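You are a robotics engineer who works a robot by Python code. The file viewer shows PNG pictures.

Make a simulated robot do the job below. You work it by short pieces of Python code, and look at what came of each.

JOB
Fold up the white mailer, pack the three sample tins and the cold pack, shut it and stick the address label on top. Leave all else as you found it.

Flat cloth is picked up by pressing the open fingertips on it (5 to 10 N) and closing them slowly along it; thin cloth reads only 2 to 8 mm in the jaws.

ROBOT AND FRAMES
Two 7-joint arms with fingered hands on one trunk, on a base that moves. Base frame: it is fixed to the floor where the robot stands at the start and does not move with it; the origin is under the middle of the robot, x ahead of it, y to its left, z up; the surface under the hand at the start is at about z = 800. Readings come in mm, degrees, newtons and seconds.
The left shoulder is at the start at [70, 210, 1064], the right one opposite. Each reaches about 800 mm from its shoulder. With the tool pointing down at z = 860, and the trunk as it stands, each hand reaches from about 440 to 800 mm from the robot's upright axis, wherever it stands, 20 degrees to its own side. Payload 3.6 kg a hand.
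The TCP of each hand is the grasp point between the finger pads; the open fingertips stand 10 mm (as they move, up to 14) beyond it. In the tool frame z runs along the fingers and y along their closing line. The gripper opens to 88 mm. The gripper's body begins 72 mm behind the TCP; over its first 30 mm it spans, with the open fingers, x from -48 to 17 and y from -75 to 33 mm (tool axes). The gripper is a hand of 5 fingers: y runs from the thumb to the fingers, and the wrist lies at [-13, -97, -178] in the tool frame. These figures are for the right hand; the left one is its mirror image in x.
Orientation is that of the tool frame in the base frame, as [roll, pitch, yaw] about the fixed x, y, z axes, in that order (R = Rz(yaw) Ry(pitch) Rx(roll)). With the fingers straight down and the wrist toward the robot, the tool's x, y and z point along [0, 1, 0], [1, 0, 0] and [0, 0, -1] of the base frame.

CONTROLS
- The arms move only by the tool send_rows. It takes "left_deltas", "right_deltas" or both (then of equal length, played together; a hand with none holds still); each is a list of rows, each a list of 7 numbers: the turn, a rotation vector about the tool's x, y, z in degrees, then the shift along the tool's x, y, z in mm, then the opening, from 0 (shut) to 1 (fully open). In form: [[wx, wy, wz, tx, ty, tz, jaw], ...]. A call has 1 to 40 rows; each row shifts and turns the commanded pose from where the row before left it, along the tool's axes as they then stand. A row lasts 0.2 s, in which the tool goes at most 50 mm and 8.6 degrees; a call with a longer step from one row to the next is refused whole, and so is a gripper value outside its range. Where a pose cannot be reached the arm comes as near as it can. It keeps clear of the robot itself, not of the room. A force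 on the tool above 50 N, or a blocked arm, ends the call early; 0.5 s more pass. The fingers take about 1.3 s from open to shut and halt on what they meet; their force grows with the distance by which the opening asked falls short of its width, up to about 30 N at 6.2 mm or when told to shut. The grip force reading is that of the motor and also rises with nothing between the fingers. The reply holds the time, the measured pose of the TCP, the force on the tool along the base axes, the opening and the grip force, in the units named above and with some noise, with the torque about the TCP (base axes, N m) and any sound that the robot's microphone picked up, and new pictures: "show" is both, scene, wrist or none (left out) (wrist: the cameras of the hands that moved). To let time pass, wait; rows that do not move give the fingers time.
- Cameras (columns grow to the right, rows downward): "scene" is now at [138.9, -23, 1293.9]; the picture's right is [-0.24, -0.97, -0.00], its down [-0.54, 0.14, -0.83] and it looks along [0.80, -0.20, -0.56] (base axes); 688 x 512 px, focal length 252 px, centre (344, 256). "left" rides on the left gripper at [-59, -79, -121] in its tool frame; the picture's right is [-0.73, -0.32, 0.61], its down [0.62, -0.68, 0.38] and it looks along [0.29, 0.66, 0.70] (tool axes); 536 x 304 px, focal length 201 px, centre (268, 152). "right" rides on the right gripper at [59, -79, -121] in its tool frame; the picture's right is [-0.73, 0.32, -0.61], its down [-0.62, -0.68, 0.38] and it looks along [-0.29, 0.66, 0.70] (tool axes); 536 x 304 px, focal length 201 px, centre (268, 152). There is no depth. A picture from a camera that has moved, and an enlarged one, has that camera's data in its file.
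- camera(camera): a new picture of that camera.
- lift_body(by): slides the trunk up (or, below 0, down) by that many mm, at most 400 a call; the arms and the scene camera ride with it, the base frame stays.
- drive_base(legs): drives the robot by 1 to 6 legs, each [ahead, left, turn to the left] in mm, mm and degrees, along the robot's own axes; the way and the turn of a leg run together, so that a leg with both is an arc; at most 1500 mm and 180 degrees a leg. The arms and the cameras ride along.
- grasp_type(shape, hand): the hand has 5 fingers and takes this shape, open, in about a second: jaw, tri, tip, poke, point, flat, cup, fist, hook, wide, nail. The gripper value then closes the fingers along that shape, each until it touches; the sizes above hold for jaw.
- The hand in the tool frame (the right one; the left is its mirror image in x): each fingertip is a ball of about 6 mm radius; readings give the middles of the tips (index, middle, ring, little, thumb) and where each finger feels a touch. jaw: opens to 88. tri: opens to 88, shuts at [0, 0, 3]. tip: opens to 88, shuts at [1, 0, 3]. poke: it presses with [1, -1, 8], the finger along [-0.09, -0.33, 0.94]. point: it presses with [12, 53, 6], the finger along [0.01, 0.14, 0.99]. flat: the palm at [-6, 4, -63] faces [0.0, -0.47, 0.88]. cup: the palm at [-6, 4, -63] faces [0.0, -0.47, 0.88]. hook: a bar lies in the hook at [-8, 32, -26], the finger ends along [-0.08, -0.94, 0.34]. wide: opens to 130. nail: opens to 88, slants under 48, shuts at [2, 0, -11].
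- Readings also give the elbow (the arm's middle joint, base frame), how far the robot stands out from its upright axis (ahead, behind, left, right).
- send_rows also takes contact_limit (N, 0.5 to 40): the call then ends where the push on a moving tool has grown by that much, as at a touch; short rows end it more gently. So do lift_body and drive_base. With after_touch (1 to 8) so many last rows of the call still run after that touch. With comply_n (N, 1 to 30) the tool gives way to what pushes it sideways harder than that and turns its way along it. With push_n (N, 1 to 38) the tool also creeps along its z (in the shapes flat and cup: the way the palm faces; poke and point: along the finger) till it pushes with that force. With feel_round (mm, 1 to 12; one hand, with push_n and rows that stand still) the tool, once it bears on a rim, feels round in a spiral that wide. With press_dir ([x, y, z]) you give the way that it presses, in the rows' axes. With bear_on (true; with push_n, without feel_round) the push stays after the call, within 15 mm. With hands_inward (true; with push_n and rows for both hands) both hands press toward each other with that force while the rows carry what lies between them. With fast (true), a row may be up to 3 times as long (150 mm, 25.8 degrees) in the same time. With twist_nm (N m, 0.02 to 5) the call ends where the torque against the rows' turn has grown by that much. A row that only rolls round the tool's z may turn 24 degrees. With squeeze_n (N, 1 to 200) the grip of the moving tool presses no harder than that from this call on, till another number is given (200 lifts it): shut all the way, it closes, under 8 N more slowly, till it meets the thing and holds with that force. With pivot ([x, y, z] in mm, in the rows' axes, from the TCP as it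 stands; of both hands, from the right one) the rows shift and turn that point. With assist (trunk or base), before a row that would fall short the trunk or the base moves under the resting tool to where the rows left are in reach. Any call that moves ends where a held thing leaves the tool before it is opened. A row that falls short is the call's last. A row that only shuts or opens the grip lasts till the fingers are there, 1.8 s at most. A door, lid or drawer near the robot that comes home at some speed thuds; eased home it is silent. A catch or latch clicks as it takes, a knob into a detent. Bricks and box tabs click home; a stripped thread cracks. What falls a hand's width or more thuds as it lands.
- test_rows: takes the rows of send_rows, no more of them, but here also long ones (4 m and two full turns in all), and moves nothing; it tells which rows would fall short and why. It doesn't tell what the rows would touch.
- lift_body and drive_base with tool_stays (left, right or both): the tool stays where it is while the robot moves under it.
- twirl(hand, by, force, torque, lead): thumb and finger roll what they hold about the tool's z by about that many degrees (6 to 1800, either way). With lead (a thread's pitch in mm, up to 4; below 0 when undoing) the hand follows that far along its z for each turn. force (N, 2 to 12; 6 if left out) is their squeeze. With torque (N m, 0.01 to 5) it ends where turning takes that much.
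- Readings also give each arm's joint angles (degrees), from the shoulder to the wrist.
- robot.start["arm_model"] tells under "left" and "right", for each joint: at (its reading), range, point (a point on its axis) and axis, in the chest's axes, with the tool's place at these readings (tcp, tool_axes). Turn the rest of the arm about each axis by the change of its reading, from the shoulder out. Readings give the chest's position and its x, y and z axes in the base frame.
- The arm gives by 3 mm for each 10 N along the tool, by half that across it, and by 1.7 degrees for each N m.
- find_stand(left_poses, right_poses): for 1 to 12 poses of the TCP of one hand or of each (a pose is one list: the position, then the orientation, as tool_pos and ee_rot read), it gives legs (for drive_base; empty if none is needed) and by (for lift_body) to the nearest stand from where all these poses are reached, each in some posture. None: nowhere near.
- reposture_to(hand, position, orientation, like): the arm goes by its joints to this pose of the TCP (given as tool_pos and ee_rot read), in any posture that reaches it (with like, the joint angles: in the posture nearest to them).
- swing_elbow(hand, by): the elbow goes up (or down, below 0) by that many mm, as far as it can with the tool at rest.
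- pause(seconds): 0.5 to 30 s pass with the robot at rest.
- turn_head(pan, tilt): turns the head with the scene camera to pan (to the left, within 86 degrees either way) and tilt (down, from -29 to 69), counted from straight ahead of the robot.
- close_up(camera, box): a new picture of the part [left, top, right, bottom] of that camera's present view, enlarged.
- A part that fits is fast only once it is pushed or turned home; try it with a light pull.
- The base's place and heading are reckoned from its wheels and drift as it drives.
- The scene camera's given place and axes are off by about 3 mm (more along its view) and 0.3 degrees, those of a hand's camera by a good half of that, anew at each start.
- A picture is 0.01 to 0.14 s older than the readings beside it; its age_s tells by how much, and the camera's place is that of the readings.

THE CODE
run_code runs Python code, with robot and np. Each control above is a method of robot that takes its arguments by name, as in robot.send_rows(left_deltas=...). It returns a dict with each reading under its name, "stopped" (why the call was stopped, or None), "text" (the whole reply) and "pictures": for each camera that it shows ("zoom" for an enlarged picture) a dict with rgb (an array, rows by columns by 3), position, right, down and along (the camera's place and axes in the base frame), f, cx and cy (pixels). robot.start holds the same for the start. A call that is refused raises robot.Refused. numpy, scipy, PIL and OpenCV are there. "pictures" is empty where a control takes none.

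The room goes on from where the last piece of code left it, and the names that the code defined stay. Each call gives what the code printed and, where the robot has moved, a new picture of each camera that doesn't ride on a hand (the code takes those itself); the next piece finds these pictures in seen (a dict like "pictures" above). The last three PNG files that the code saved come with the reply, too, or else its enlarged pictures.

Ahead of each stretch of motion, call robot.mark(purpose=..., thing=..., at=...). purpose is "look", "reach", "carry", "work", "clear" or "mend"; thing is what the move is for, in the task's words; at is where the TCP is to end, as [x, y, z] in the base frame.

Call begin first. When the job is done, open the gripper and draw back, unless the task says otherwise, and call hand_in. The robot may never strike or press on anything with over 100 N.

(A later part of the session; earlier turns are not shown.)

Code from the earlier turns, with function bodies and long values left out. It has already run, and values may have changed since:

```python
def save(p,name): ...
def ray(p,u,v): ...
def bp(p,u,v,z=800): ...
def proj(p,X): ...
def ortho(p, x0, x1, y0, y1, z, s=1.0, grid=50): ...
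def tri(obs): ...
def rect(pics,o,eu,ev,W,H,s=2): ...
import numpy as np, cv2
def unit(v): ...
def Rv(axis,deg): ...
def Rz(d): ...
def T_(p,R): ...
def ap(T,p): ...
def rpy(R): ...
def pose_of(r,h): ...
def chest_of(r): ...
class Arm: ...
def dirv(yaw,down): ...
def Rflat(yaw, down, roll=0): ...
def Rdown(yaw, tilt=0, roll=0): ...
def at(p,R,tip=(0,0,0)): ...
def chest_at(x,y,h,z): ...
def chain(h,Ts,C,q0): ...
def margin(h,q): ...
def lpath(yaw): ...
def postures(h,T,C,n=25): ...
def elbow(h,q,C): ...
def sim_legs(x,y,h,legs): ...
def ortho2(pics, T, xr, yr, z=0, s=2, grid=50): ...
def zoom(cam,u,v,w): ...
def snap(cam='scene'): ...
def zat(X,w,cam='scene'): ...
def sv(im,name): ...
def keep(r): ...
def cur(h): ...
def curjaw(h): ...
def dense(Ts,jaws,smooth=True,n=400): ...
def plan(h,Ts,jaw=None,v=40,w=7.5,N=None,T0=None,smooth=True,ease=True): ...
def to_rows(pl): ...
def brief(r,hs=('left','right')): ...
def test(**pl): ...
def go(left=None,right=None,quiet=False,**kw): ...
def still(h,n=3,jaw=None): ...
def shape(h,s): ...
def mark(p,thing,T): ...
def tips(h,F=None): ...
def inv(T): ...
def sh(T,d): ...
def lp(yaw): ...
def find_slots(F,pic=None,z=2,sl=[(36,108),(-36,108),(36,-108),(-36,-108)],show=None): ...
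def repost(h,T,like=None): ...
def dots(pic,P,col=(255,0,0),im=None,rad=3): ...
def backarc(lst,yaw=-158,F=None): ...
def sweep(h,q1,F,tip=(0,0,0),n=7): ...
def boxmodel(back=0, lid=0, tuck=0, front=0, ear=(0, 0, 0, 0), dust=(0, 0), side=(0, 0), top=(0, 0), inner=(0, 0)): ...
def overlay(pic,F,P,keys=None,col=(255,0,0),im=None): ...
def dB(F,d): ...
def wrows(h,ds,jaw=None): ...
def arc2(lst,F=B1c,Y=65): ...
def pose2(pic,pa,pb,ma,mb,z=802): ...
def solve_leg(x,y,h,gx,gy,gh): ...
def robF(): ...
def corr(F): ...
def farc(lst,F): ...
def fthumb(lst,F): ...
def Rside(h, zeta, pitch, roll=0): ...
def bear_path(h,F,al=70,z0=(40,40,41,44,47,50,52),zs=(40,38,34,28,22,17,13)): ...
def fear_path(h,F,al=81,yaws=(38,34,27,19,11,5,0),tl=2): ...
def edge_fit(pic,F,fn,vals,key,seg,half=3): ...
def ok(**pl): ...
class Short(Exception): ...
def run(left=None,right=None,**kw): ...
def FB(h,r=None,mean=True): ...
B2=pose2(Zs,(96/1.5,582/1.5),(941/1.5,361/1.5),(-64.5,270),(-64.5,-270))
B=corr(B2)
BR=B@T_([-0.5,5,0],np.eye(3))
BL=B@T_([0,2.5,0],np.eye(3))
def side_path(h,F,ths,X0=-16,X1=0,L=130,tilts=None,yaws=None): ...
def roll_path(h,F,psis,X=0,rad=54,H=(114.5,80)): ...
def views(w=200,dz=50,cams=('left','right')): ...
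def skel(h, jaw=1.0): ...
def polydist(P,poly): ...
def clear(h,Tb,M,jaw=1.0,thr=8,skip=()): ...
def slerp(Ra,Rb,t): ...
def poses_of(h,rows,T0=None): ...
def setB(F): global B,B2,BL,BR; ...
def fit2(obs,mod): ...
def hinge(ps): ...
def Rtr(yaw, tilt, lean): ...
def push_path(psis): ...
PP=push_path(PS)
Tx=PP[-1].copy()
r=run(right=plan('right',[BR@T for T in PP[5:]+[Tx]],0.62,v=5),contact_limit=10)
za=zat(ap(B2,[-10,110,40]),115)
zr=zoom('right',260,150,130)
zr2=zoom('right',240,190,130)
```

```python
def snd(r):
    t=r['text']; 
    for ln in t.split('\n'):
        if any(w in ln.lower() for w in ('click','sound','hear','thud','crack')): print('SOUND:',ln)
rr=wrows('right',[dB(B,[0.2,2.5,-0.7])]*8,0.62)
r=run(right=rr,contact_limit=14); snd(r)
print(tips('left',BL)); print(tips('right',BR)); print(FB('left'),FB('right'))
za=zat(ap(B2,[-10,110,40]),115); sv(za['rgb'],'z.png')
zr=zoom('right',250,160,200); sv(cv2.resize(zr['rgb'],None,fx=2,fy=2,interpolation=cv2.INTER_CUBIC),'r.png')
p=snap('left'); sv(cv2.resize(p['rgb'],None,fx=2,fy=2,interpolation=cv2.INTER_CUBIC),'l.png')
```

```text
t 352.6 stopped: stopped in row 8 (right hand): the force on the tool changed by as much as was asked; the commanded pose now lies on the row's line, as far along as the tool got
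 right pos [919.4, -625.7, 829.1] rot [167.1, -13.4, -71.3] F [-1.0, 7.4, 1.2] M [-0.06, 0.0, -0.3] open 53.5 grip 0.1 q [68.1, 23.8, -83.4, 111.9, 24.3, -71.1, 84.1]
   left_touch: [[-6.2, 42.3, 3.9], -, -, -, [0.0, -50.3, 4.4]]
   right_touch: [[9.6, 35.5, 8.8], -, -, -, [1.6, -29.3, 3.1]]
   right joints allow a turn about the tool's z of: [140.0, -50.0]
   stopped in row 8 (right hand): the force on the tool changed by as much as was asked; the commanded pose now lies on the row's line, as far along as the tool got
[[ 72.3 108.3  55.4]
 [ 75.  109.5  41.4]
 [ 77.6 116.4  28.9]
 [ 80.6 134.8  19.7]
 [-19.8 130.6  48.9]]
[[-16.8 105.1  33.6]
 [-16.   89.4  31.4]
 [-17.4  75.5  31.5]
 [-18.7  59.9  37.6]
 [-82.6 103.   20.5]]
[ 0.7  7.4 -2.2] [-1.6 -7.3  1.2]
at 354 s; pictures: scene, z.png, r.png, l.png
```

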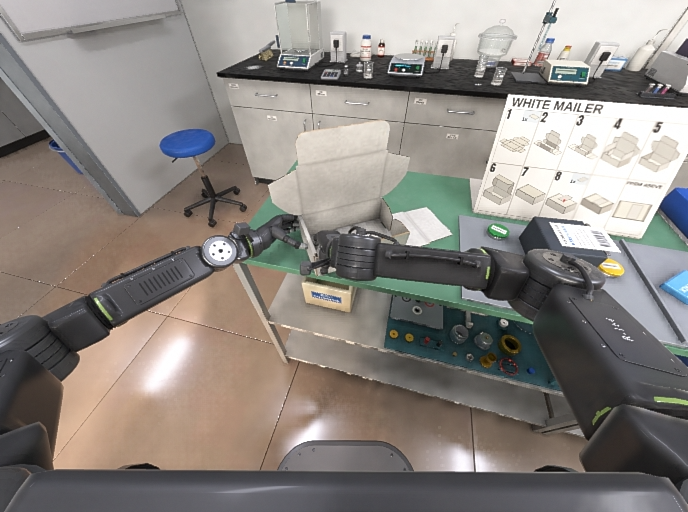

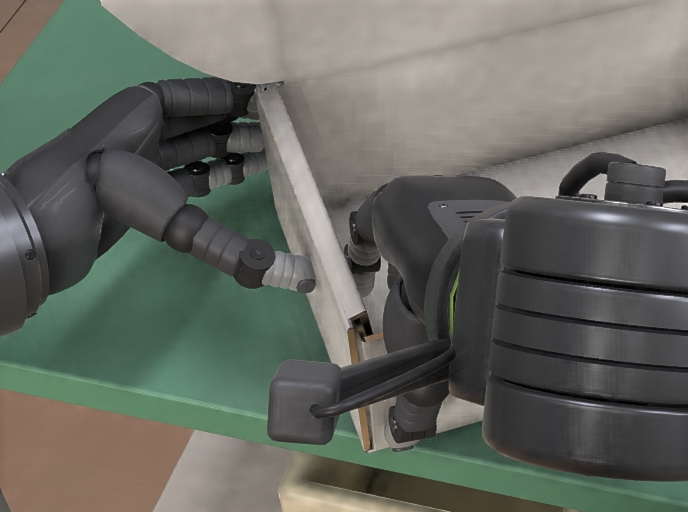

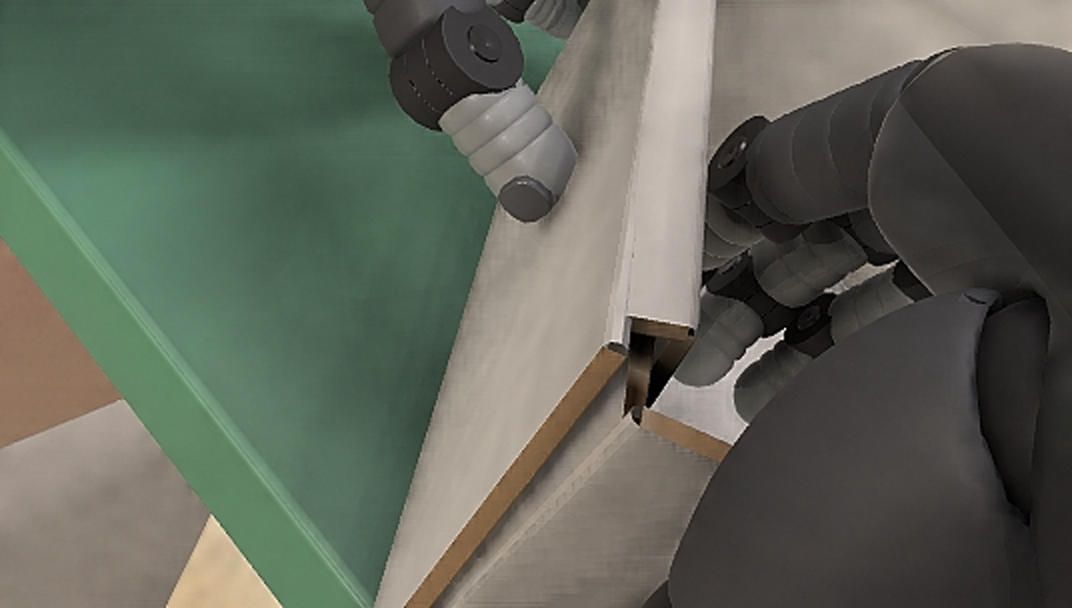

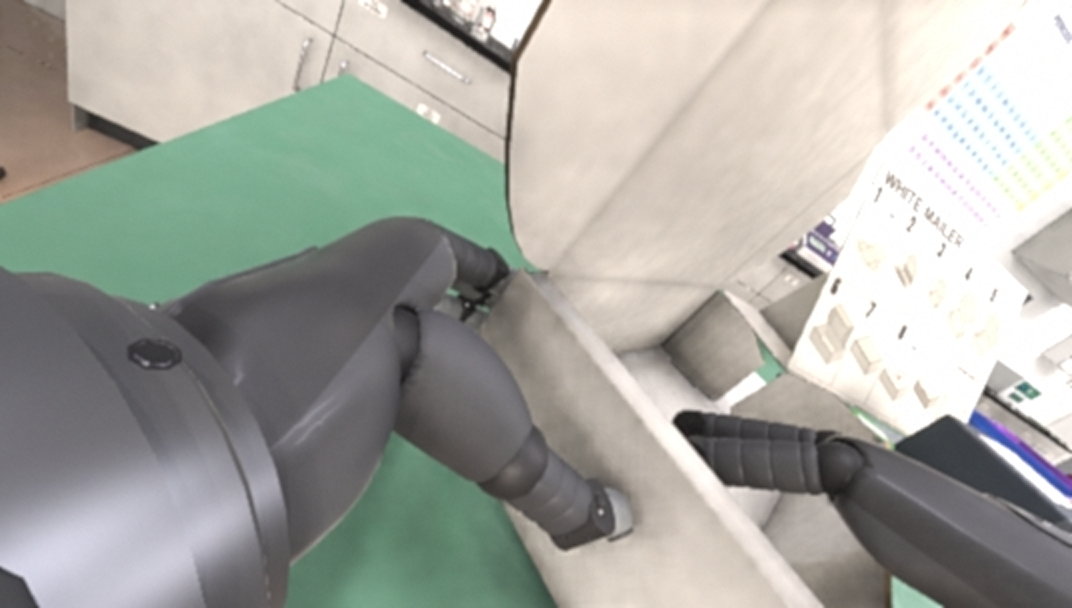

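```python
print(list(r.keys()))
za=zat(ap(B2,[10,110,40]),60); sv(cv2.resize(za['rgb'],None,fx=1.5,fy=1.5,interpolation=cv2.INTER_CUBIC),'z.png')
zb=zat(ap(B2,[0,-150,20]),115); 
M=boxmodel(back=90,lid=2,tuck=0,front=86,ear=(90,91,90,95),dust=(0,0),side=(90,0),top=(90,0),inner=(90,0))
sv(overlay(zb,B2,M,['base','front','back','sr','ir']),'o2.png')
p=snap('right'); im=overlay(p,BR,M,['base','front','sl','il']); sv(cv2.resize(np.array(im),None,fx=2,fy=2),'o3.png')
```

```text
['stopped', 'text', 'time_s', 'left_tool_pos', 'left_ee_rot', 'left_force', 'left_torque', 'left_opening', 'left_finger_force', 'left_shape', 'left_fingertips', 'left_touch', 'left_joint angles', 'left_elbow', 'right_tool_pos', 'right_ee_rot', 'right_force', 'right_torque', 'right_opening', 'right_finger_force', 'right_shape', 'right_fingertips', 'right_touch', 'right_joint angles', 'right_elbow', "right joints allow a turn about the tool's z of", 'trunk travel left (down, up)', 'robot x, y, heading', 'stands out', 'chest position', 'chest axes', 'head pan, tilt', 'stopped in row 8 (right hand)', 'pictures']
at 357 s; pictures: z.png, o2.png, o3.png
```

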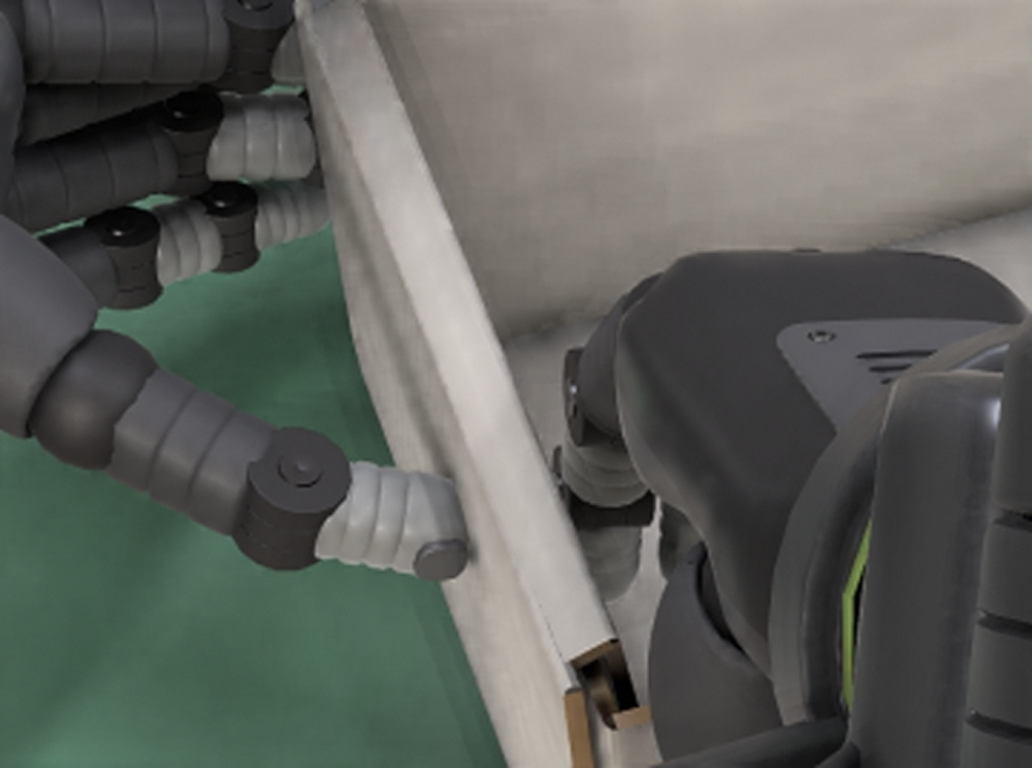

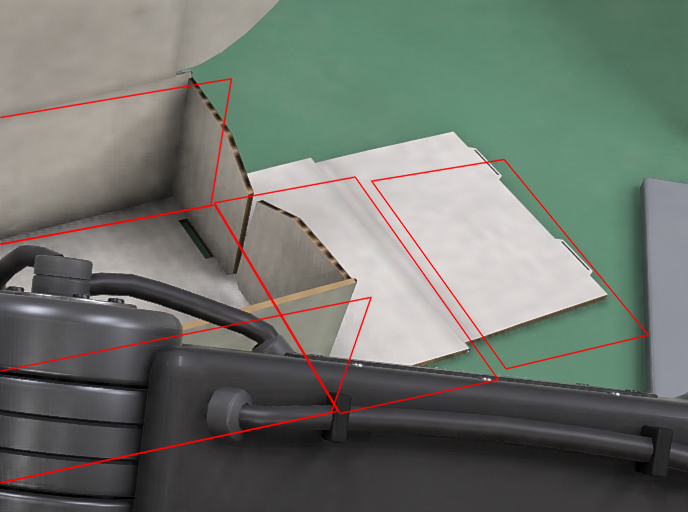

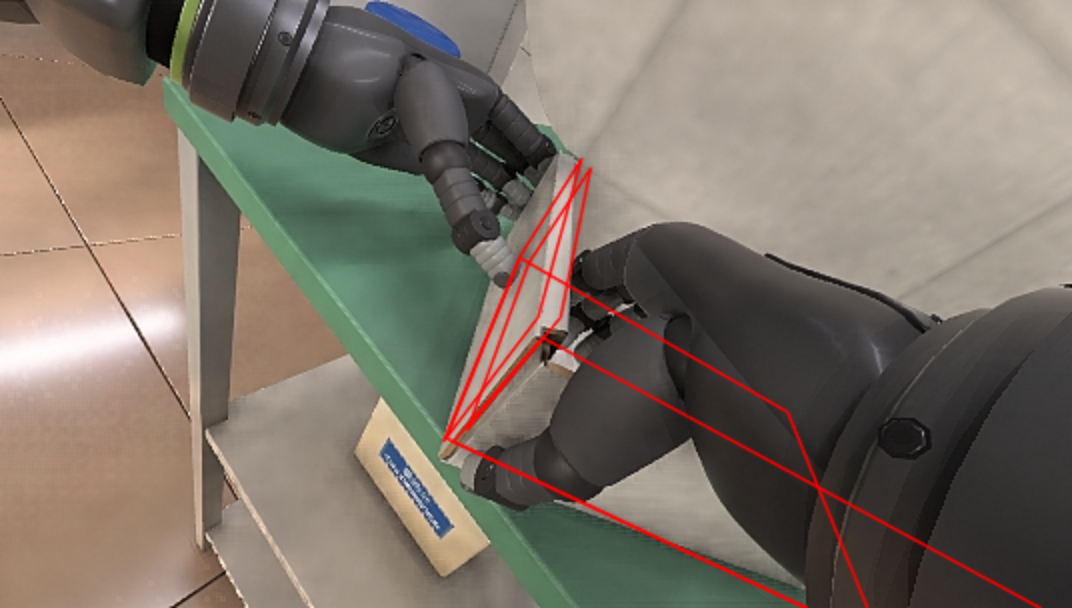

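```python
za=zat(ap(B2,[-10,110,40]),115); sv(za['rgb'],'z.png')
a=bp(za,366,451,800); c=bp(zb,454,132,802); d=bp(zb,607,295,802); e=bp(zb,195,239,802)
F=fit2([a,c,d,e],[(-72,117),(65,-270),(-64,-270),(36.8,-110.5)])
print(np.round(inv(B2)@F,3)); setB(F)
print(tips('left',BL)); print(tips('right',BR))
M=boxmodel(back=90,lid=2,tuck=0,front=86,ear=(90,91,90,95),dust=(0,0),side=(90,0),top=(90,0),inner=(90,0))
sv(overlay(za,B2,M,['base','front','back','sl','il']),'o2.png')
im=overlay(p,BR,M,['base','front','sl','il']); sv(cv2.resize(np.array(im),None,fx=2,fy=2),'o3.png')
```

```text
res [[-0.4, -0.3], [-0.1, 0.4], [-0.7, -0.2], [1.2, 0.1]]
[[ 1.  -0.1  0.   4.3]
 [ 0.1  1.   0.   8.5]
 [ 0.   0.   1.   0. ]
 [ 0.   0.   0.   1. ]]
[[ 75.9  94.   55.4]
 [ 78.8  95.   41.4]
 [ 81.9 101.7  28.9]
 [ 86.4 119.8  19.7]
 [-14.  123.6  48.9]]
[[-12.8  98.1  33.6]
 [-13.3  82.3  31.4]
 [-15.8  68.6  31.5]
 [-18.5  53.1  37.6]
 [-78.6 101.2  20.5]]
at 360 s; pictures: z.png, o2.png, o3.png
```

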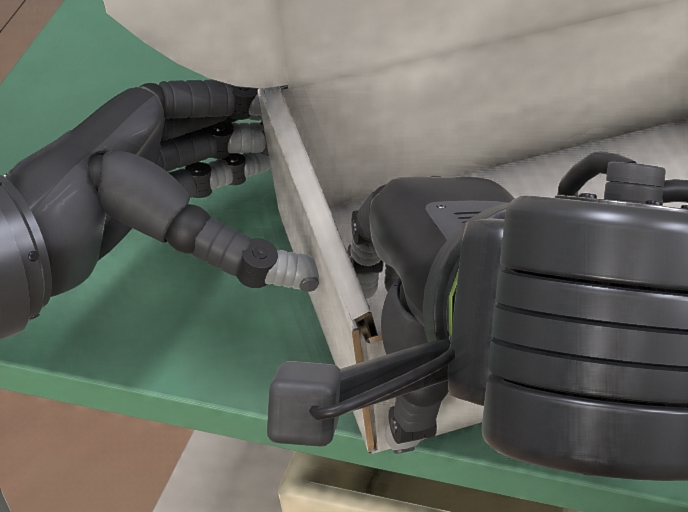

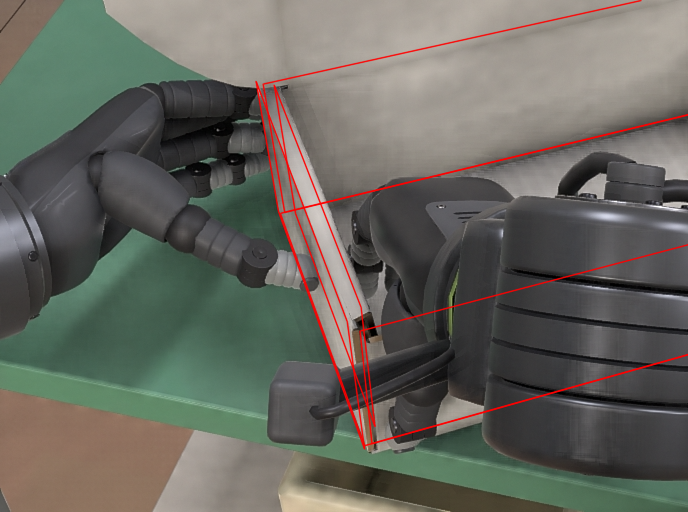

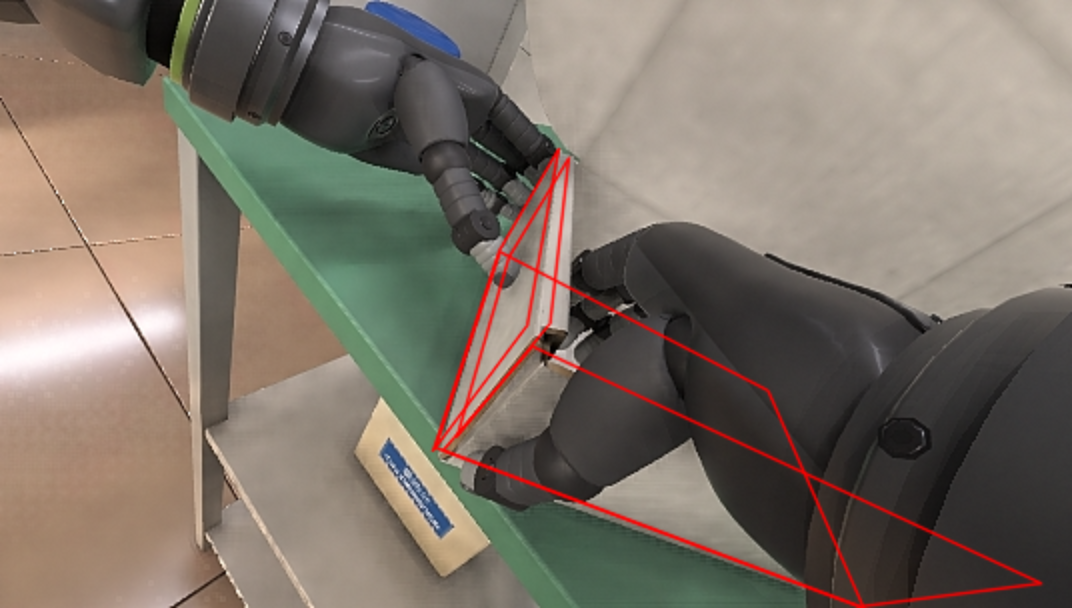

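```python
Rr=cur('right')[:3,:3]
pd=[float(x) for x in Rr.T@dB(B,[0,1,0])]
rr=still('right',4,0.62)+wrows('right',[dB(B,[0,0,-1.5])]*6,0.62)+still('right',3,0.62)
r=go(right=rr,push_n=17,press_dir=pd); snd(r)
print(tips('left',BL)); print(tips('right',BR)); print(FB('left'),FB('right'))
za=zat(ap(B2,[-10,110,40]),115); sv(za['rgb'],'z.png')
zr=zoom('right',270,160,200); sv(cv2.resize(zr['rgb'],None,fx=2,fy=2,interpolation=cv2.INTER_CUBIC),'r.png')
print(r['text'][-900:])
```

```text
t 364.8 stopped: None
 right pos [924.3, -633.9, 822.6] rot [167.2, -13.5, -71.1] F [-2.1, 15.1, 6.7] M [-0.17, 0.19, -0.49] open 54.5 grip 0.2 q [67.0, 22.3, -83.7, 111.0, 23.1, -71.2, 84.4]
   left_mean force: [0.86, -12.84, -1.93]
   left_touch: [[-4.6, 37.2, 5.3], -, -, -, [0.9, -50.8, 5.0]]
   right_mean force: [-2.01, 15.06, 7.79]
   right_touch: [[7.8, 35.4, 7.6], -, -, -, [0.9, -28.6, 3.3]]
   right joints allow a turn about the tool's z of: [140.0, -50.0]
[[ 72.3  95.8  57. ]
 [ 80.6  97.5  43.9]
 [ 83.7 104.2  31.4]
 [ 88.2 122.3  22.2]
 [-13.3 126.9  51.5]]
[[-13.  105.3  27.1]
 [-14.3  91.9  24.8]
 [-16.8  78.2  24.9]
 [-19.4  62.7  31. ]
 [-79.8 110.3  13.4]]
[ 4.5 12.1 -1.9] [ -4.4 -14.5   7.8]
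6, -975.0, 934.8]
right_tool_pos: [924.3, -633.9, 822.6]
right_ee_rot: [167.2, -13.5, -71.1]
right_force: [-2.1, 15.1, 6.7]
right_mean force: [-2.01, 15.06, 7.79]
right_torque: [-0.17, 0.19, -0.49]
right_opening: 54.5
right_finger_force: 0.2
right_shape: jaw
right_fingertips: [[4.8, 34.0, 4.2], [-8.8, 34.2, 3.3], [-22.3, 33.8, -0.2], [-36.1, 34.9, -9.8], [0.3, -34.1, 2.0]]
right_touch: [[7.8, 35.4, 7.6], -, -, -, [0.9, -28.6, 3.3]]
right_joint angles: [67.0, 22.3, -83.7, 111.0, 23.1, -71.2, 84.4]
right_elbow: [1059.0, -253.9, 954.2]
right joints allow a turn about the tool's z of: [140.0, -50.0]
trunk travel left (down, up): [-601.0, 339.0]
robot x, y, heading: [1422.7, -530.4, -175.4]
stands out: [644.0, 267.0, 510.0, 357.0]
chest position: [1421.9, -526.8, 1064.2]
chest axes: [[-0.9969, -0.0781, -0.0025], [0.0781, -0.9969, -0.0005], [-0.0025, -0.0007, 1.0]]
head pan, tilt: [-0.1, 48.1]
at 365 s; pictures: scene, z.png, r.png
```

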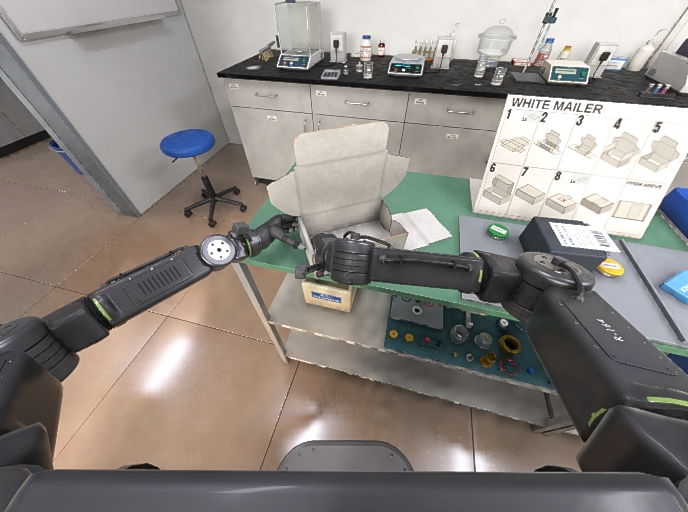

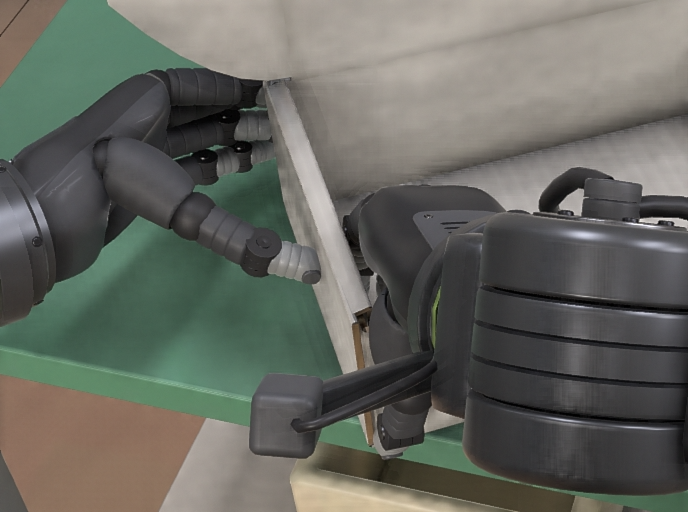

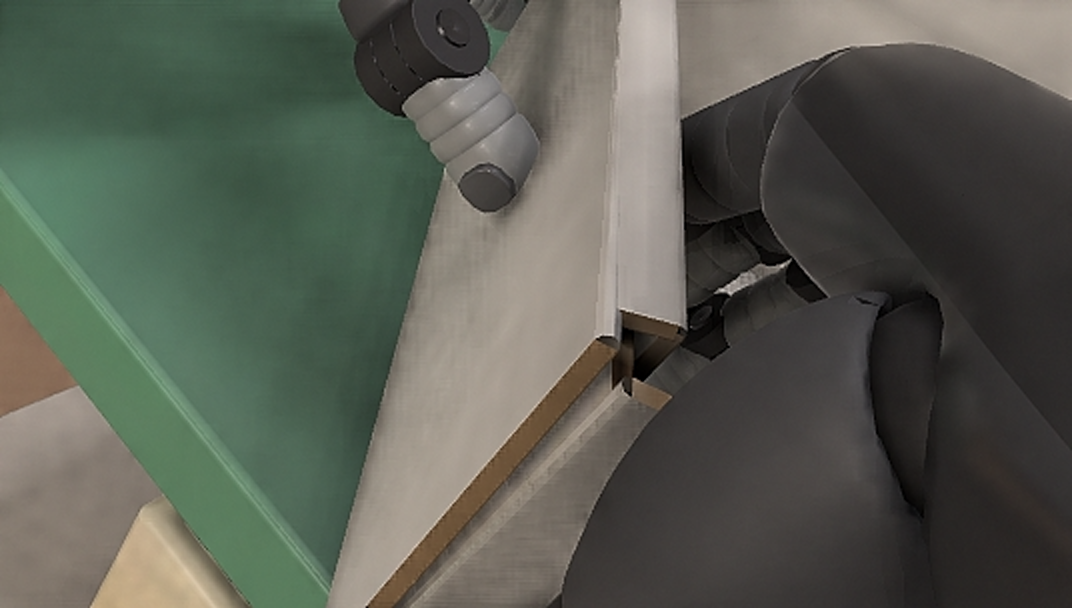

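```python
print(r['text'][:900])
zr=zoom('right',285,172,90); sv(cv2.resize(zr['rgb'],None,fx=2,fy=2,interpolation=cv2.INTER_CUBIC),'r.png')
p=snap('right'); sv(cv2.resize(p['rgb'],None,fx=2,fy=2,interpolation=cv2.INTER_CUBIC),'r2.png')
zl=zoom('left',300,190,220); sv(cv2.resize(zl['rgb'],None,fx=2,fy=2,interpolation=cv2.INTER_CUBIC),'l.png')
```

```text
time_s: 364.8
left_tool_pos: [851.4, -672.1, 853.1]
left_ee_rot: [179.9, 73.7, -81.9]
left_force: [1.3, -13.4, -1.9]
left_mean force: [0.86, -12.84, -1.93]
left_torque: [-0.07, -0.03, -0.5]
left_opening: 76.6
left_finger_force: 0.0
left_shape: jaw
left_fingertips: [[-5.1, 41.0, 3.6], [8.6, 48.5, 3.5], [22.6, 49.6, 0.0], [36.7, 48.8, -15.3], [1.8, -49.9, -0.6]]
left_touch: [[-4.6, 37.2, 5.3], -, -, -, [0.9, -50.8, 5.0]]
left_joint angles: [49.0, 51.8, -65.6, 96.6, 112.2, -9.7, 31.2]
left_elbow: [1223.6, -975.0, 934.8]
right_tool_pos: [924.3, -633.9, 822.6]
right_ee_rot: [167.2, -13.5, -71.1]
right_force: [-2.1, 15.1, 6.7]
right_mean force: [-2.01, 15.06, 7.79]
right_torque: [-0.17, 0.19, -0.49]
right_opening: 54.5
right_finger_force: 0.2
right_shape: jaw
right_fingertips: [[4.8, 34.0, 4.2], [-8.8, 34.2, 3.3], [-22.3, 33.8, -0.2], [-36.1, 34.9, -9.8], [0.3, -34.1, 2.0]]
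right_touch: [[7.8,
at 369 s; pictures: r.png, r2.png, l.png
```

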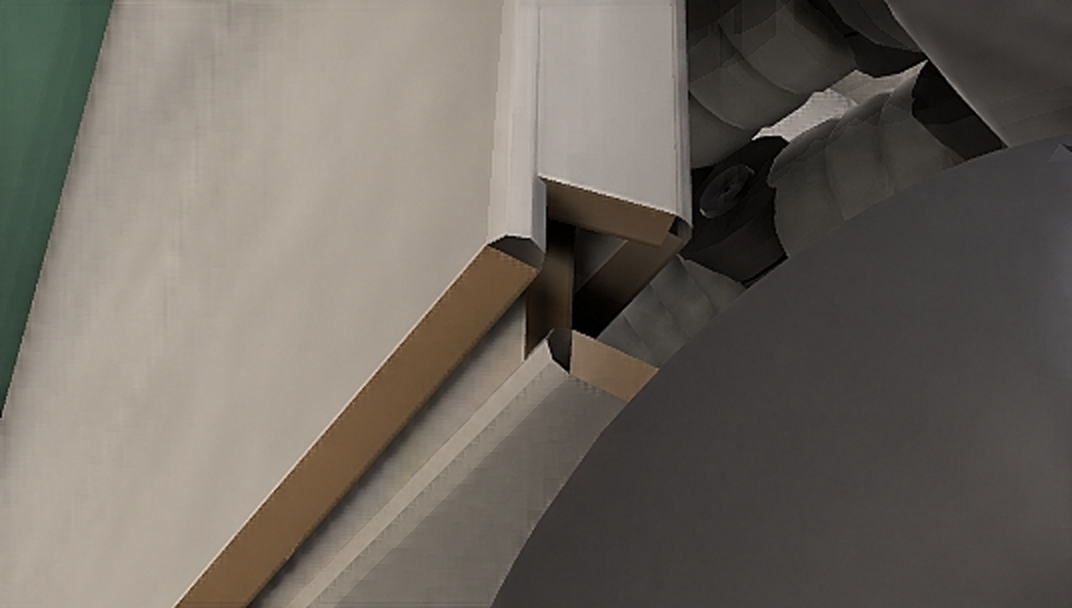

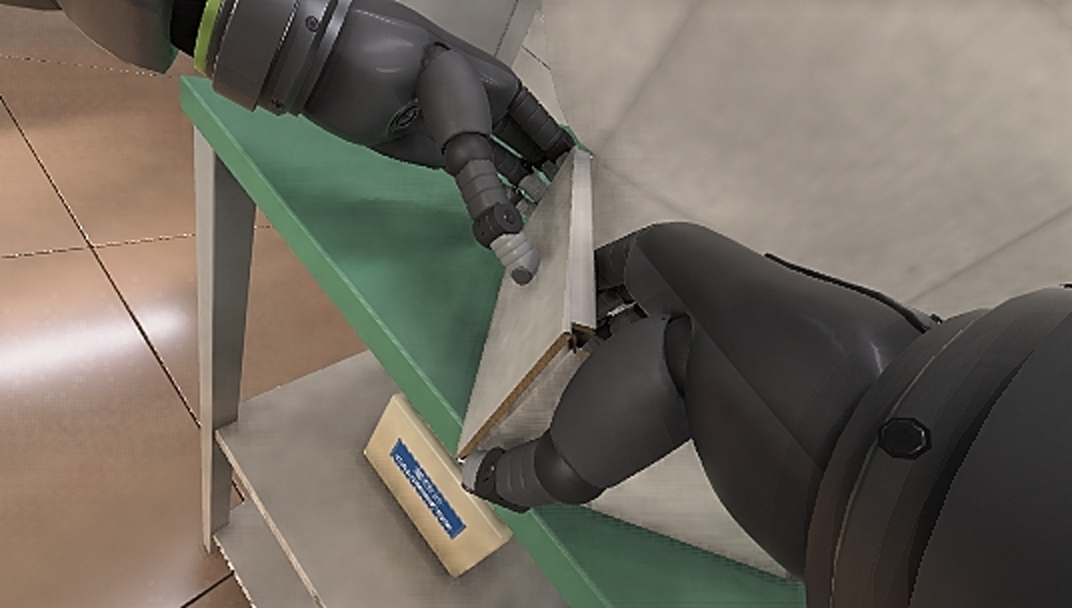

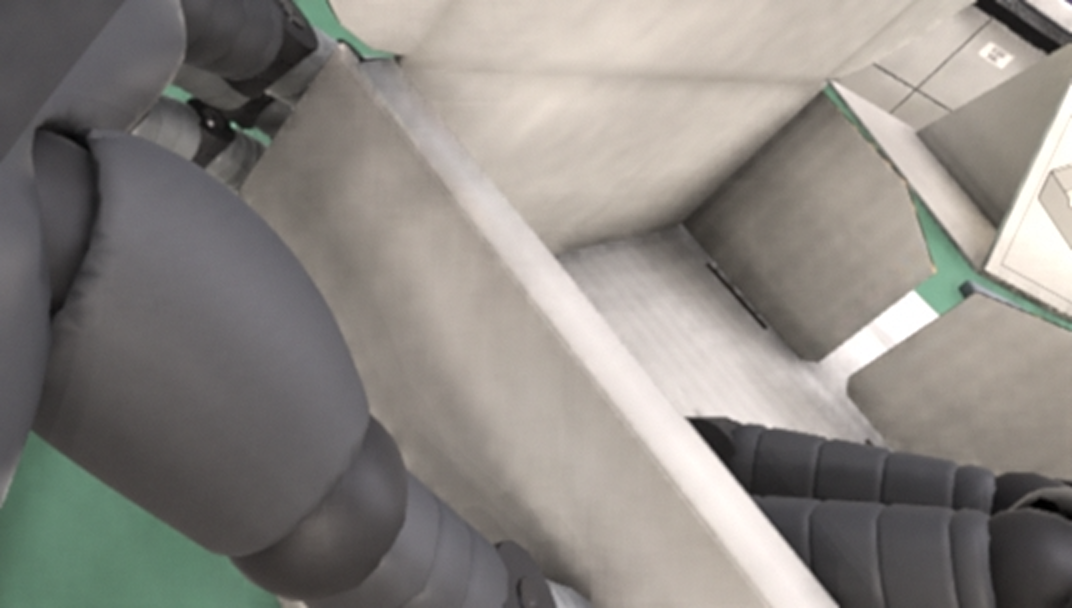

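```python
def strip_view(u=285,v=172,w=110):
    zr=zoom('right',u,v,w); sv(cv2.resize(zr['rgb'],None,fx=2,fy=2,interpolation=cv2.INTER_CUBIC),'r.png'); return zr
rr=wrows('right',[dB(B,[0,-2,0])]*4,0.62)+still('right',2,0.62)
r=go(right=rr); snd(r)
print(tips('left',BL)); print(tips('right',BR)); print(FB('left'),FB('right'))
zr=strip_view(275,172,130)
za=zat(ap(B2,[-10,110,40]),115); sv(za['rgb'],'z.png')
```

```text
t 372.5 stopped: None
 right pos [923.1, -630.5, 820.5] rot [167.7, -13.3, -70.8] F [-0.6, 5.8, 4.5] M [-0.11, 0.05, -0.21] open 57.1 grip 0.0 q [67.1, 23.1, -83.5, 110.8, 24.2, -70.3, 83.3]
   left_mean force: [1.33, -7.3, -1.88]
   left_touch: [[-5.4, 37.8, 6.4], -, -, -, [-0.7, -49.7, 5.2]]
   right_mean force: [-0.59, 6.23, 4.47]
   right_touch: [[9.4, 33.0, 6.3], -, -, -, [-0.5, -29.0, 3.8]]
   right joints allow a turn about the tool's z of: [140.0, -50.0]
[[ 71.1  92.4  56.1]
 [ 78.7  94.6  43.2]
 [ 81.9 101.3  30.8]
 [ 86.3 119.4  21.5]
 [-15.6 123.2  50.9]]
[[-14.5 103.1  24.4]
 [-14.5  88.6  22.4]
 [-16.9  74.8  22.6]
 [-19.3  59.4  28.7]
 [-80.2 106.6  10.3]]
[ 1.8  7.2 -1.9] [-2.  -5.9  4.5]
at 373 s; pictures: scene, r.png, z.png
```

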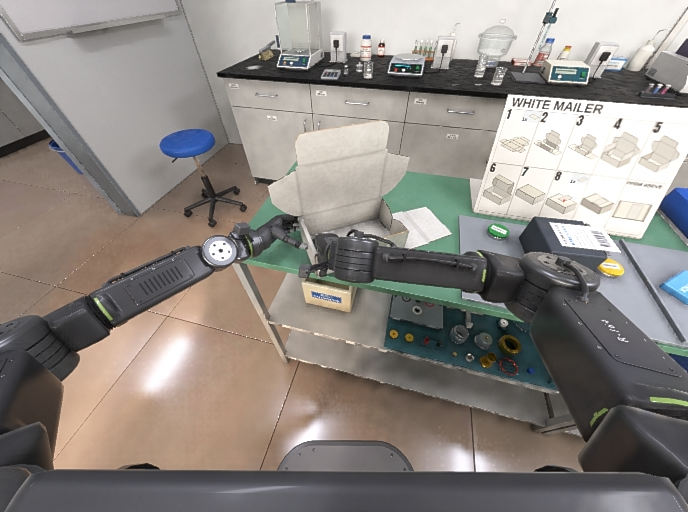

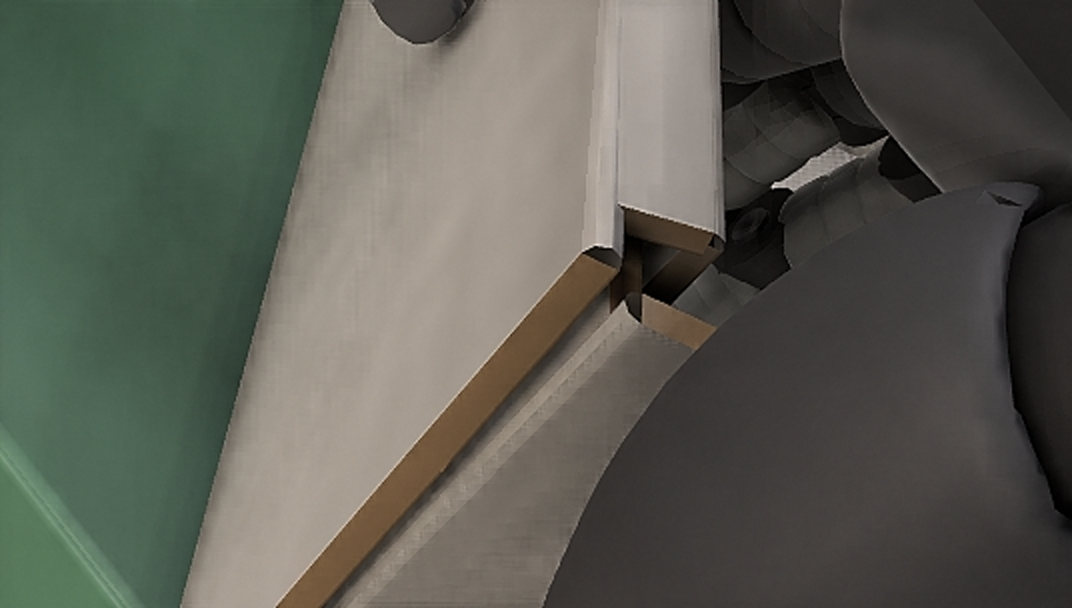

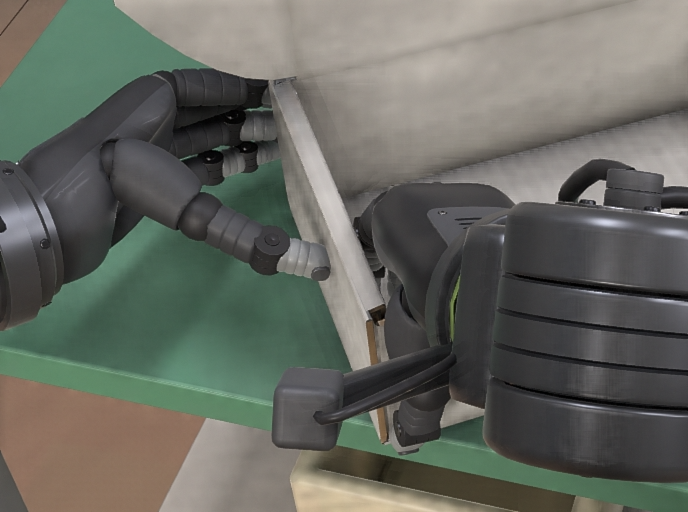

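```python
rr=wrows('right',[dB(B,[0,-2.5,0.5])]*4,0.62)+still('right',2,0.62)
r=go(right=rr); snd(r)
print(tips('left',BL)); print(tips('right',BR)); print(FB('left'),FB('right'))
zr=strip_view(275,172,130)
za=zat(ap(B2,[-10,110,40]),115); sv(za['rgb'],'z.png')
```

```text
t 376.9 stopped: None
 right pos [920.3, -622.7, 820.9] rot [167.7, -13.3, -70.3] F [1.2, -0.5, 0.1] M [0.02, -0.03, 0.0] open 56.9 grip 0.1 q [67.1, 24.6, -83.2, 111.3, 24.9, -69.1, 82.2]
   left_mean force: [-1.01, -0.55, 0.06]
   left_touch: [[-4.6, 36.4, 5.6], -, -, -, [-4.1, -44.5, 5.8]]
   right_mean force: [0.8, 0.3, -0.33]
   right_touch: [-, -, -, -, [0.7, -28.4, 4.2]]
   right joints allow a turn about the tool's z of: [140.0, -50.0]
[[ 72.9  91.8  53.6]
 [ 80.4  94.   40.6]
 [ 83.5 100.7  28.1]
 [ 87.7 118.8  18.9]
 [-11.8 118.5  53. ]]
[[-15.8  94.6  24.4]
 [-15.1  80.6  22.8]
 [-17.4  66.9  23. ]
 [-19.6  51.3  29.1]
 [-80.9  98.   10.7]]
[1.1 0.1 0.1] [-0.9  0.1 -0.3]
at 378 s; pictures: scene, r.png, z.png
```

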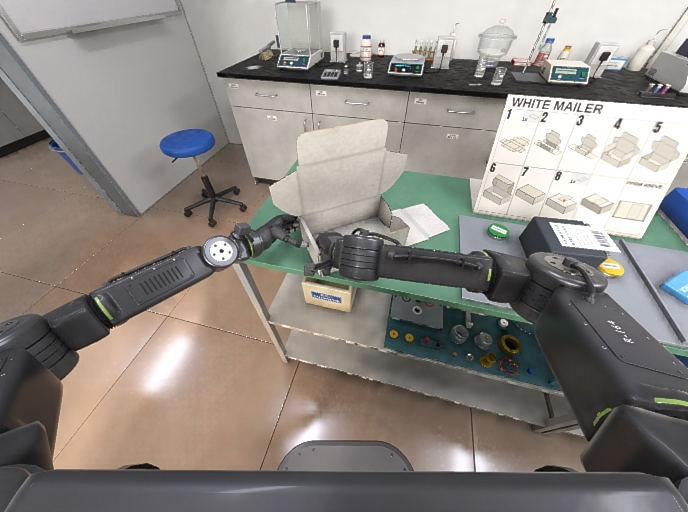

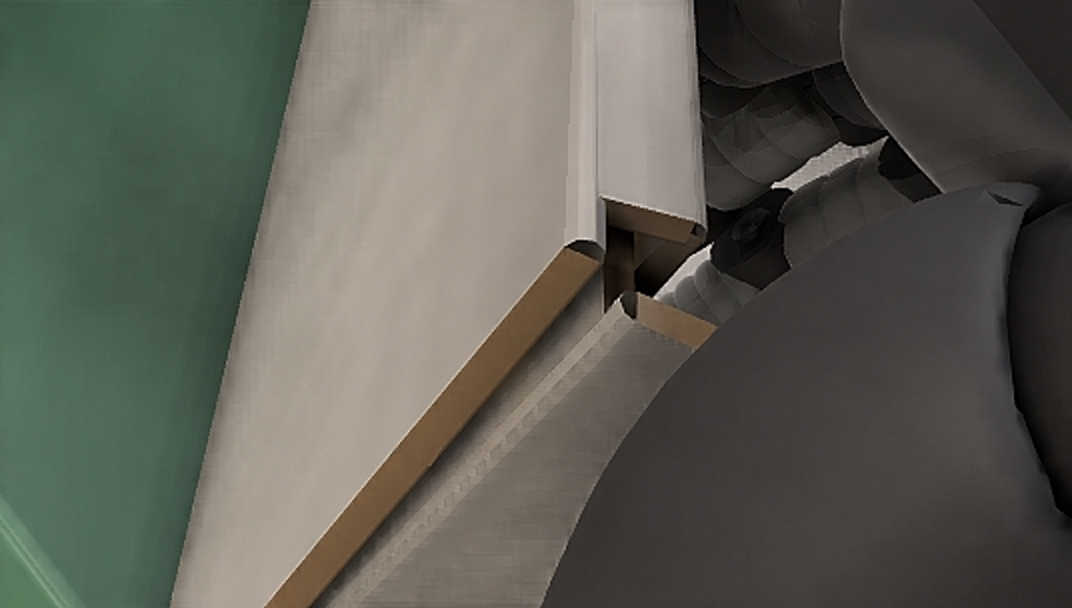

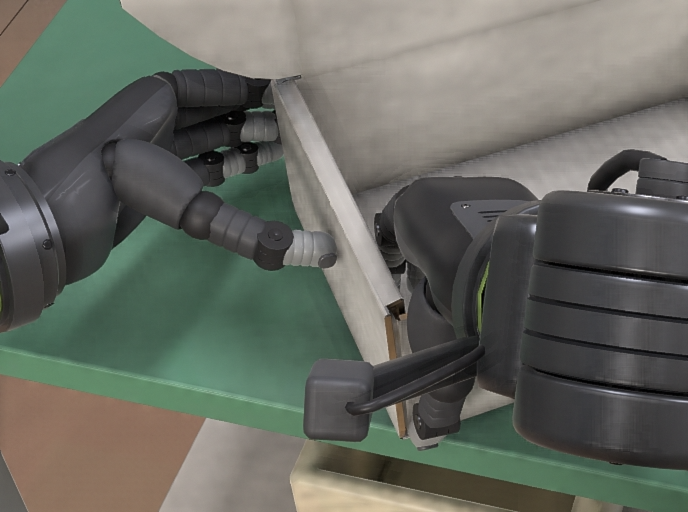

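```python
p=snap('right'); zr=zoom('right',285,125,230); im=cv2.resize(zr['rgb'],None,fx=2,fy=2,interpolation=cv2.INTER_CUBIC); sv(im,'r.png')
zb=zat(ap(B2,[0,-150,20]),115); sv(zb['rgb'],'zb.png')
za=zat(ap(B2,[-10,110,40]),115); sv(za['rgb'],'z.png')
```

```text
at 380 s; pictures: r.png, zb.png, z.png
```

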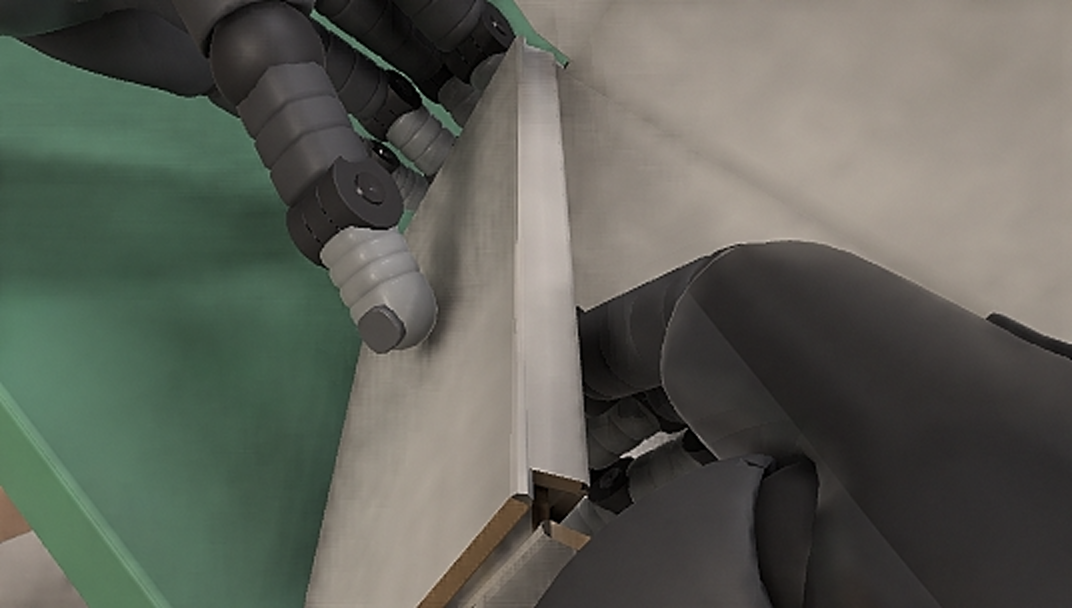

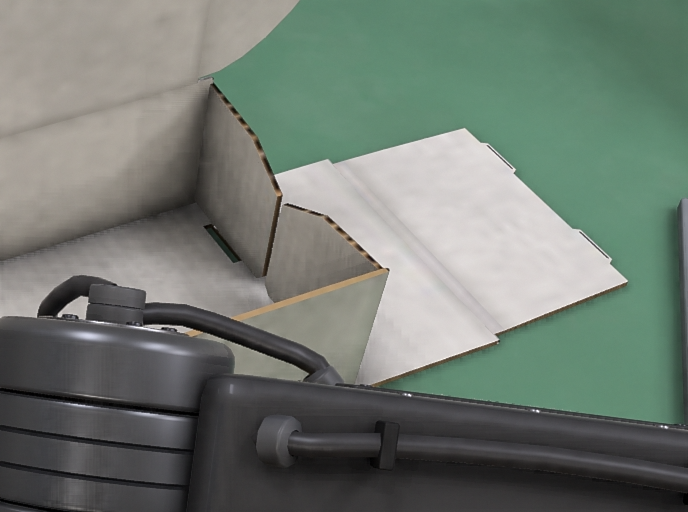

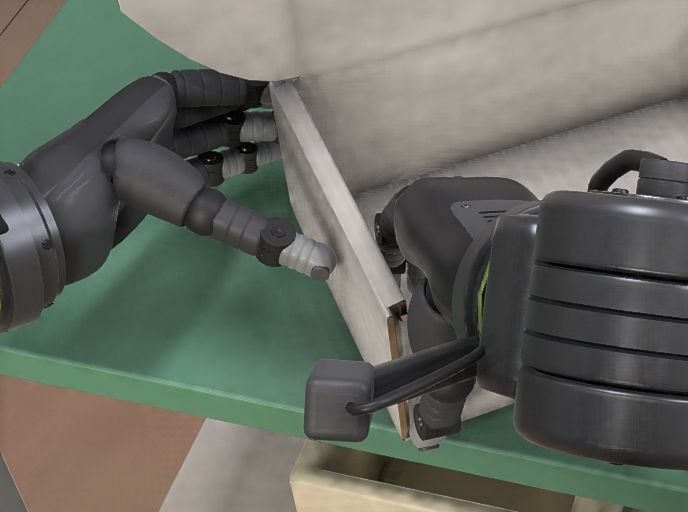

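```python
a=bp(za,403,440,800); c=bp(zb,465,128,802); d=bp(zb,628,282,802); e=bp(zb,222,243,802)
F=fit2([a,c,d,e],[(-72,118),(65,-270),(-64,-270),(36.8,-110.5)])
print(np.round(inv(B2)@F,3)); setB(F)
for nm,(u,v) in {'front inner':(584,483),'front outer':(533,469),'back inner':(555,56),'back outer':(526,44)}.items():
    print(nm,np.round(ap(inv(BR),bp(zr,u/2,v/2,879)),1))
print(tips('left',BL)); print(tips('right',BR))
```

```text
res [[-0.6, 0.7], [0.1, 0.1], [0.1, -0.8], [0.4, -0.0]]
[[ 1.  -0.1  0.   4. ]
 [ 0.1  1.   0.  -4.2]
 [ 0.   0.   1.   0. ]
 [ 0.   0.   0.   1. ]]
front inner [-73.6 110.5  79. ]
front outer [-74.9 116.6  79. ]
back inner [ 51.6 110.8  79. ]
back outer [ 48.4 117.7  79. ]
[[ 75.4  91.1  53.6]
 [ 83.   92.8  40.6]
 [ 86.5  99.3  28.1]
 [ 92.  117.1  18.9]
 [ -7.3 123.5  53. ]]
[[-12.7 100.   24.4]
 [-13.   86.   22.8]
 [-16.2  72.4  23. ]
 [-19.4  57.   29.1]
 [-77.5 107.8  10.7]]
at 380 s; pictures: none, as the robot has not moved
```

```python
Tb=inv(BR)@cur('right'); print(np.round(Tb[:3,3],1))
RP=[T_([-48,93,52],Rtr(-3,12,9)),T_([-47,97,92],Rtr(-3.9,7,2)),T_([-22,107,99],Rtr(-3.9,0,0)),T_([0,109,93],Rtr(-3.9,0,0))]
M=boxmodel(back=88,lid=2,tuck=0,front=86,ear=(90,91,90,95),dust=(0,0),side=(90,0),top=(90,0),inner=(90,0))
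pl=plan('right',[BR@T for T in RP],0.7,v=20)
for T in poses_of('right',to_rows(pl)):
    Tb=inv(BR)@T; print(np.round(Tb[:3,3]),clear('right',Tb,M,0.7,thr=5))
mark('work','top of the left wall of the mailer',BR@T_([0,109,86],np.eye(3)))
r=run(right=pl); snd(r)
print(tips('right',BR))
zr=zoom('right',268,170,300); sv(cv2.resize(zr['rgb'],None,fx=2,fy=2,interpolation=cv2.INTER_CUBIC),'r.png')
za=zat(ap(B2,[-10,110,60]),115); sv(za['rgb'],'z.png')
p=snap('left'); sv(cv2.resize(p['rgb'],None,fx=2,fy=2,interpolation=cv2.INTER_CUBIC),'l.png')
```

```text
[-45.3 100.4  20.9]
[-46.  97.  29.] ['front/th:3']
[-48.  93.  47.] ['front/th:3']
[-48.  93.  64.] ['front/th:2']
[-48.  95.  82.] ['front/th:2']
[-42. 100.  95.] []
[-26. 106.  99.] []
[ -8. 109.  96.] []
[  0. 109.  93.] []
t 381.7 stopped: None
 right pos [887.1, -648.0, 895.5] rot [-179.3, 0.1, -65.6] F [19.0, 15.7, 6.8] M [0.03, -0.14, -0.07] open 66.3 grip 5.1 q [94.6, 11.9, -93.6, 91.7, 61.3, -70.2, 66.3]
   left_touch: [[-5.9, 43.2, -29.0], -, -, -, -]
   right_touch: [[9.7, 35.7, -12.3], -, -, -, [-1.8, -48.8, 1.9]]
   right joints allow a turn about the tool's z of: [70.0, -100.0]
[[ 27.  109.1  91. ]
 [ 29.8  95.3  92.1]
 [ 26.5  81.7  95.4]
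 [ 27.4  69.3 105. ]
 [-55.9 109.9  95.9]]
at 383 s; pictures: scene, r.png, z.png, l.png
```

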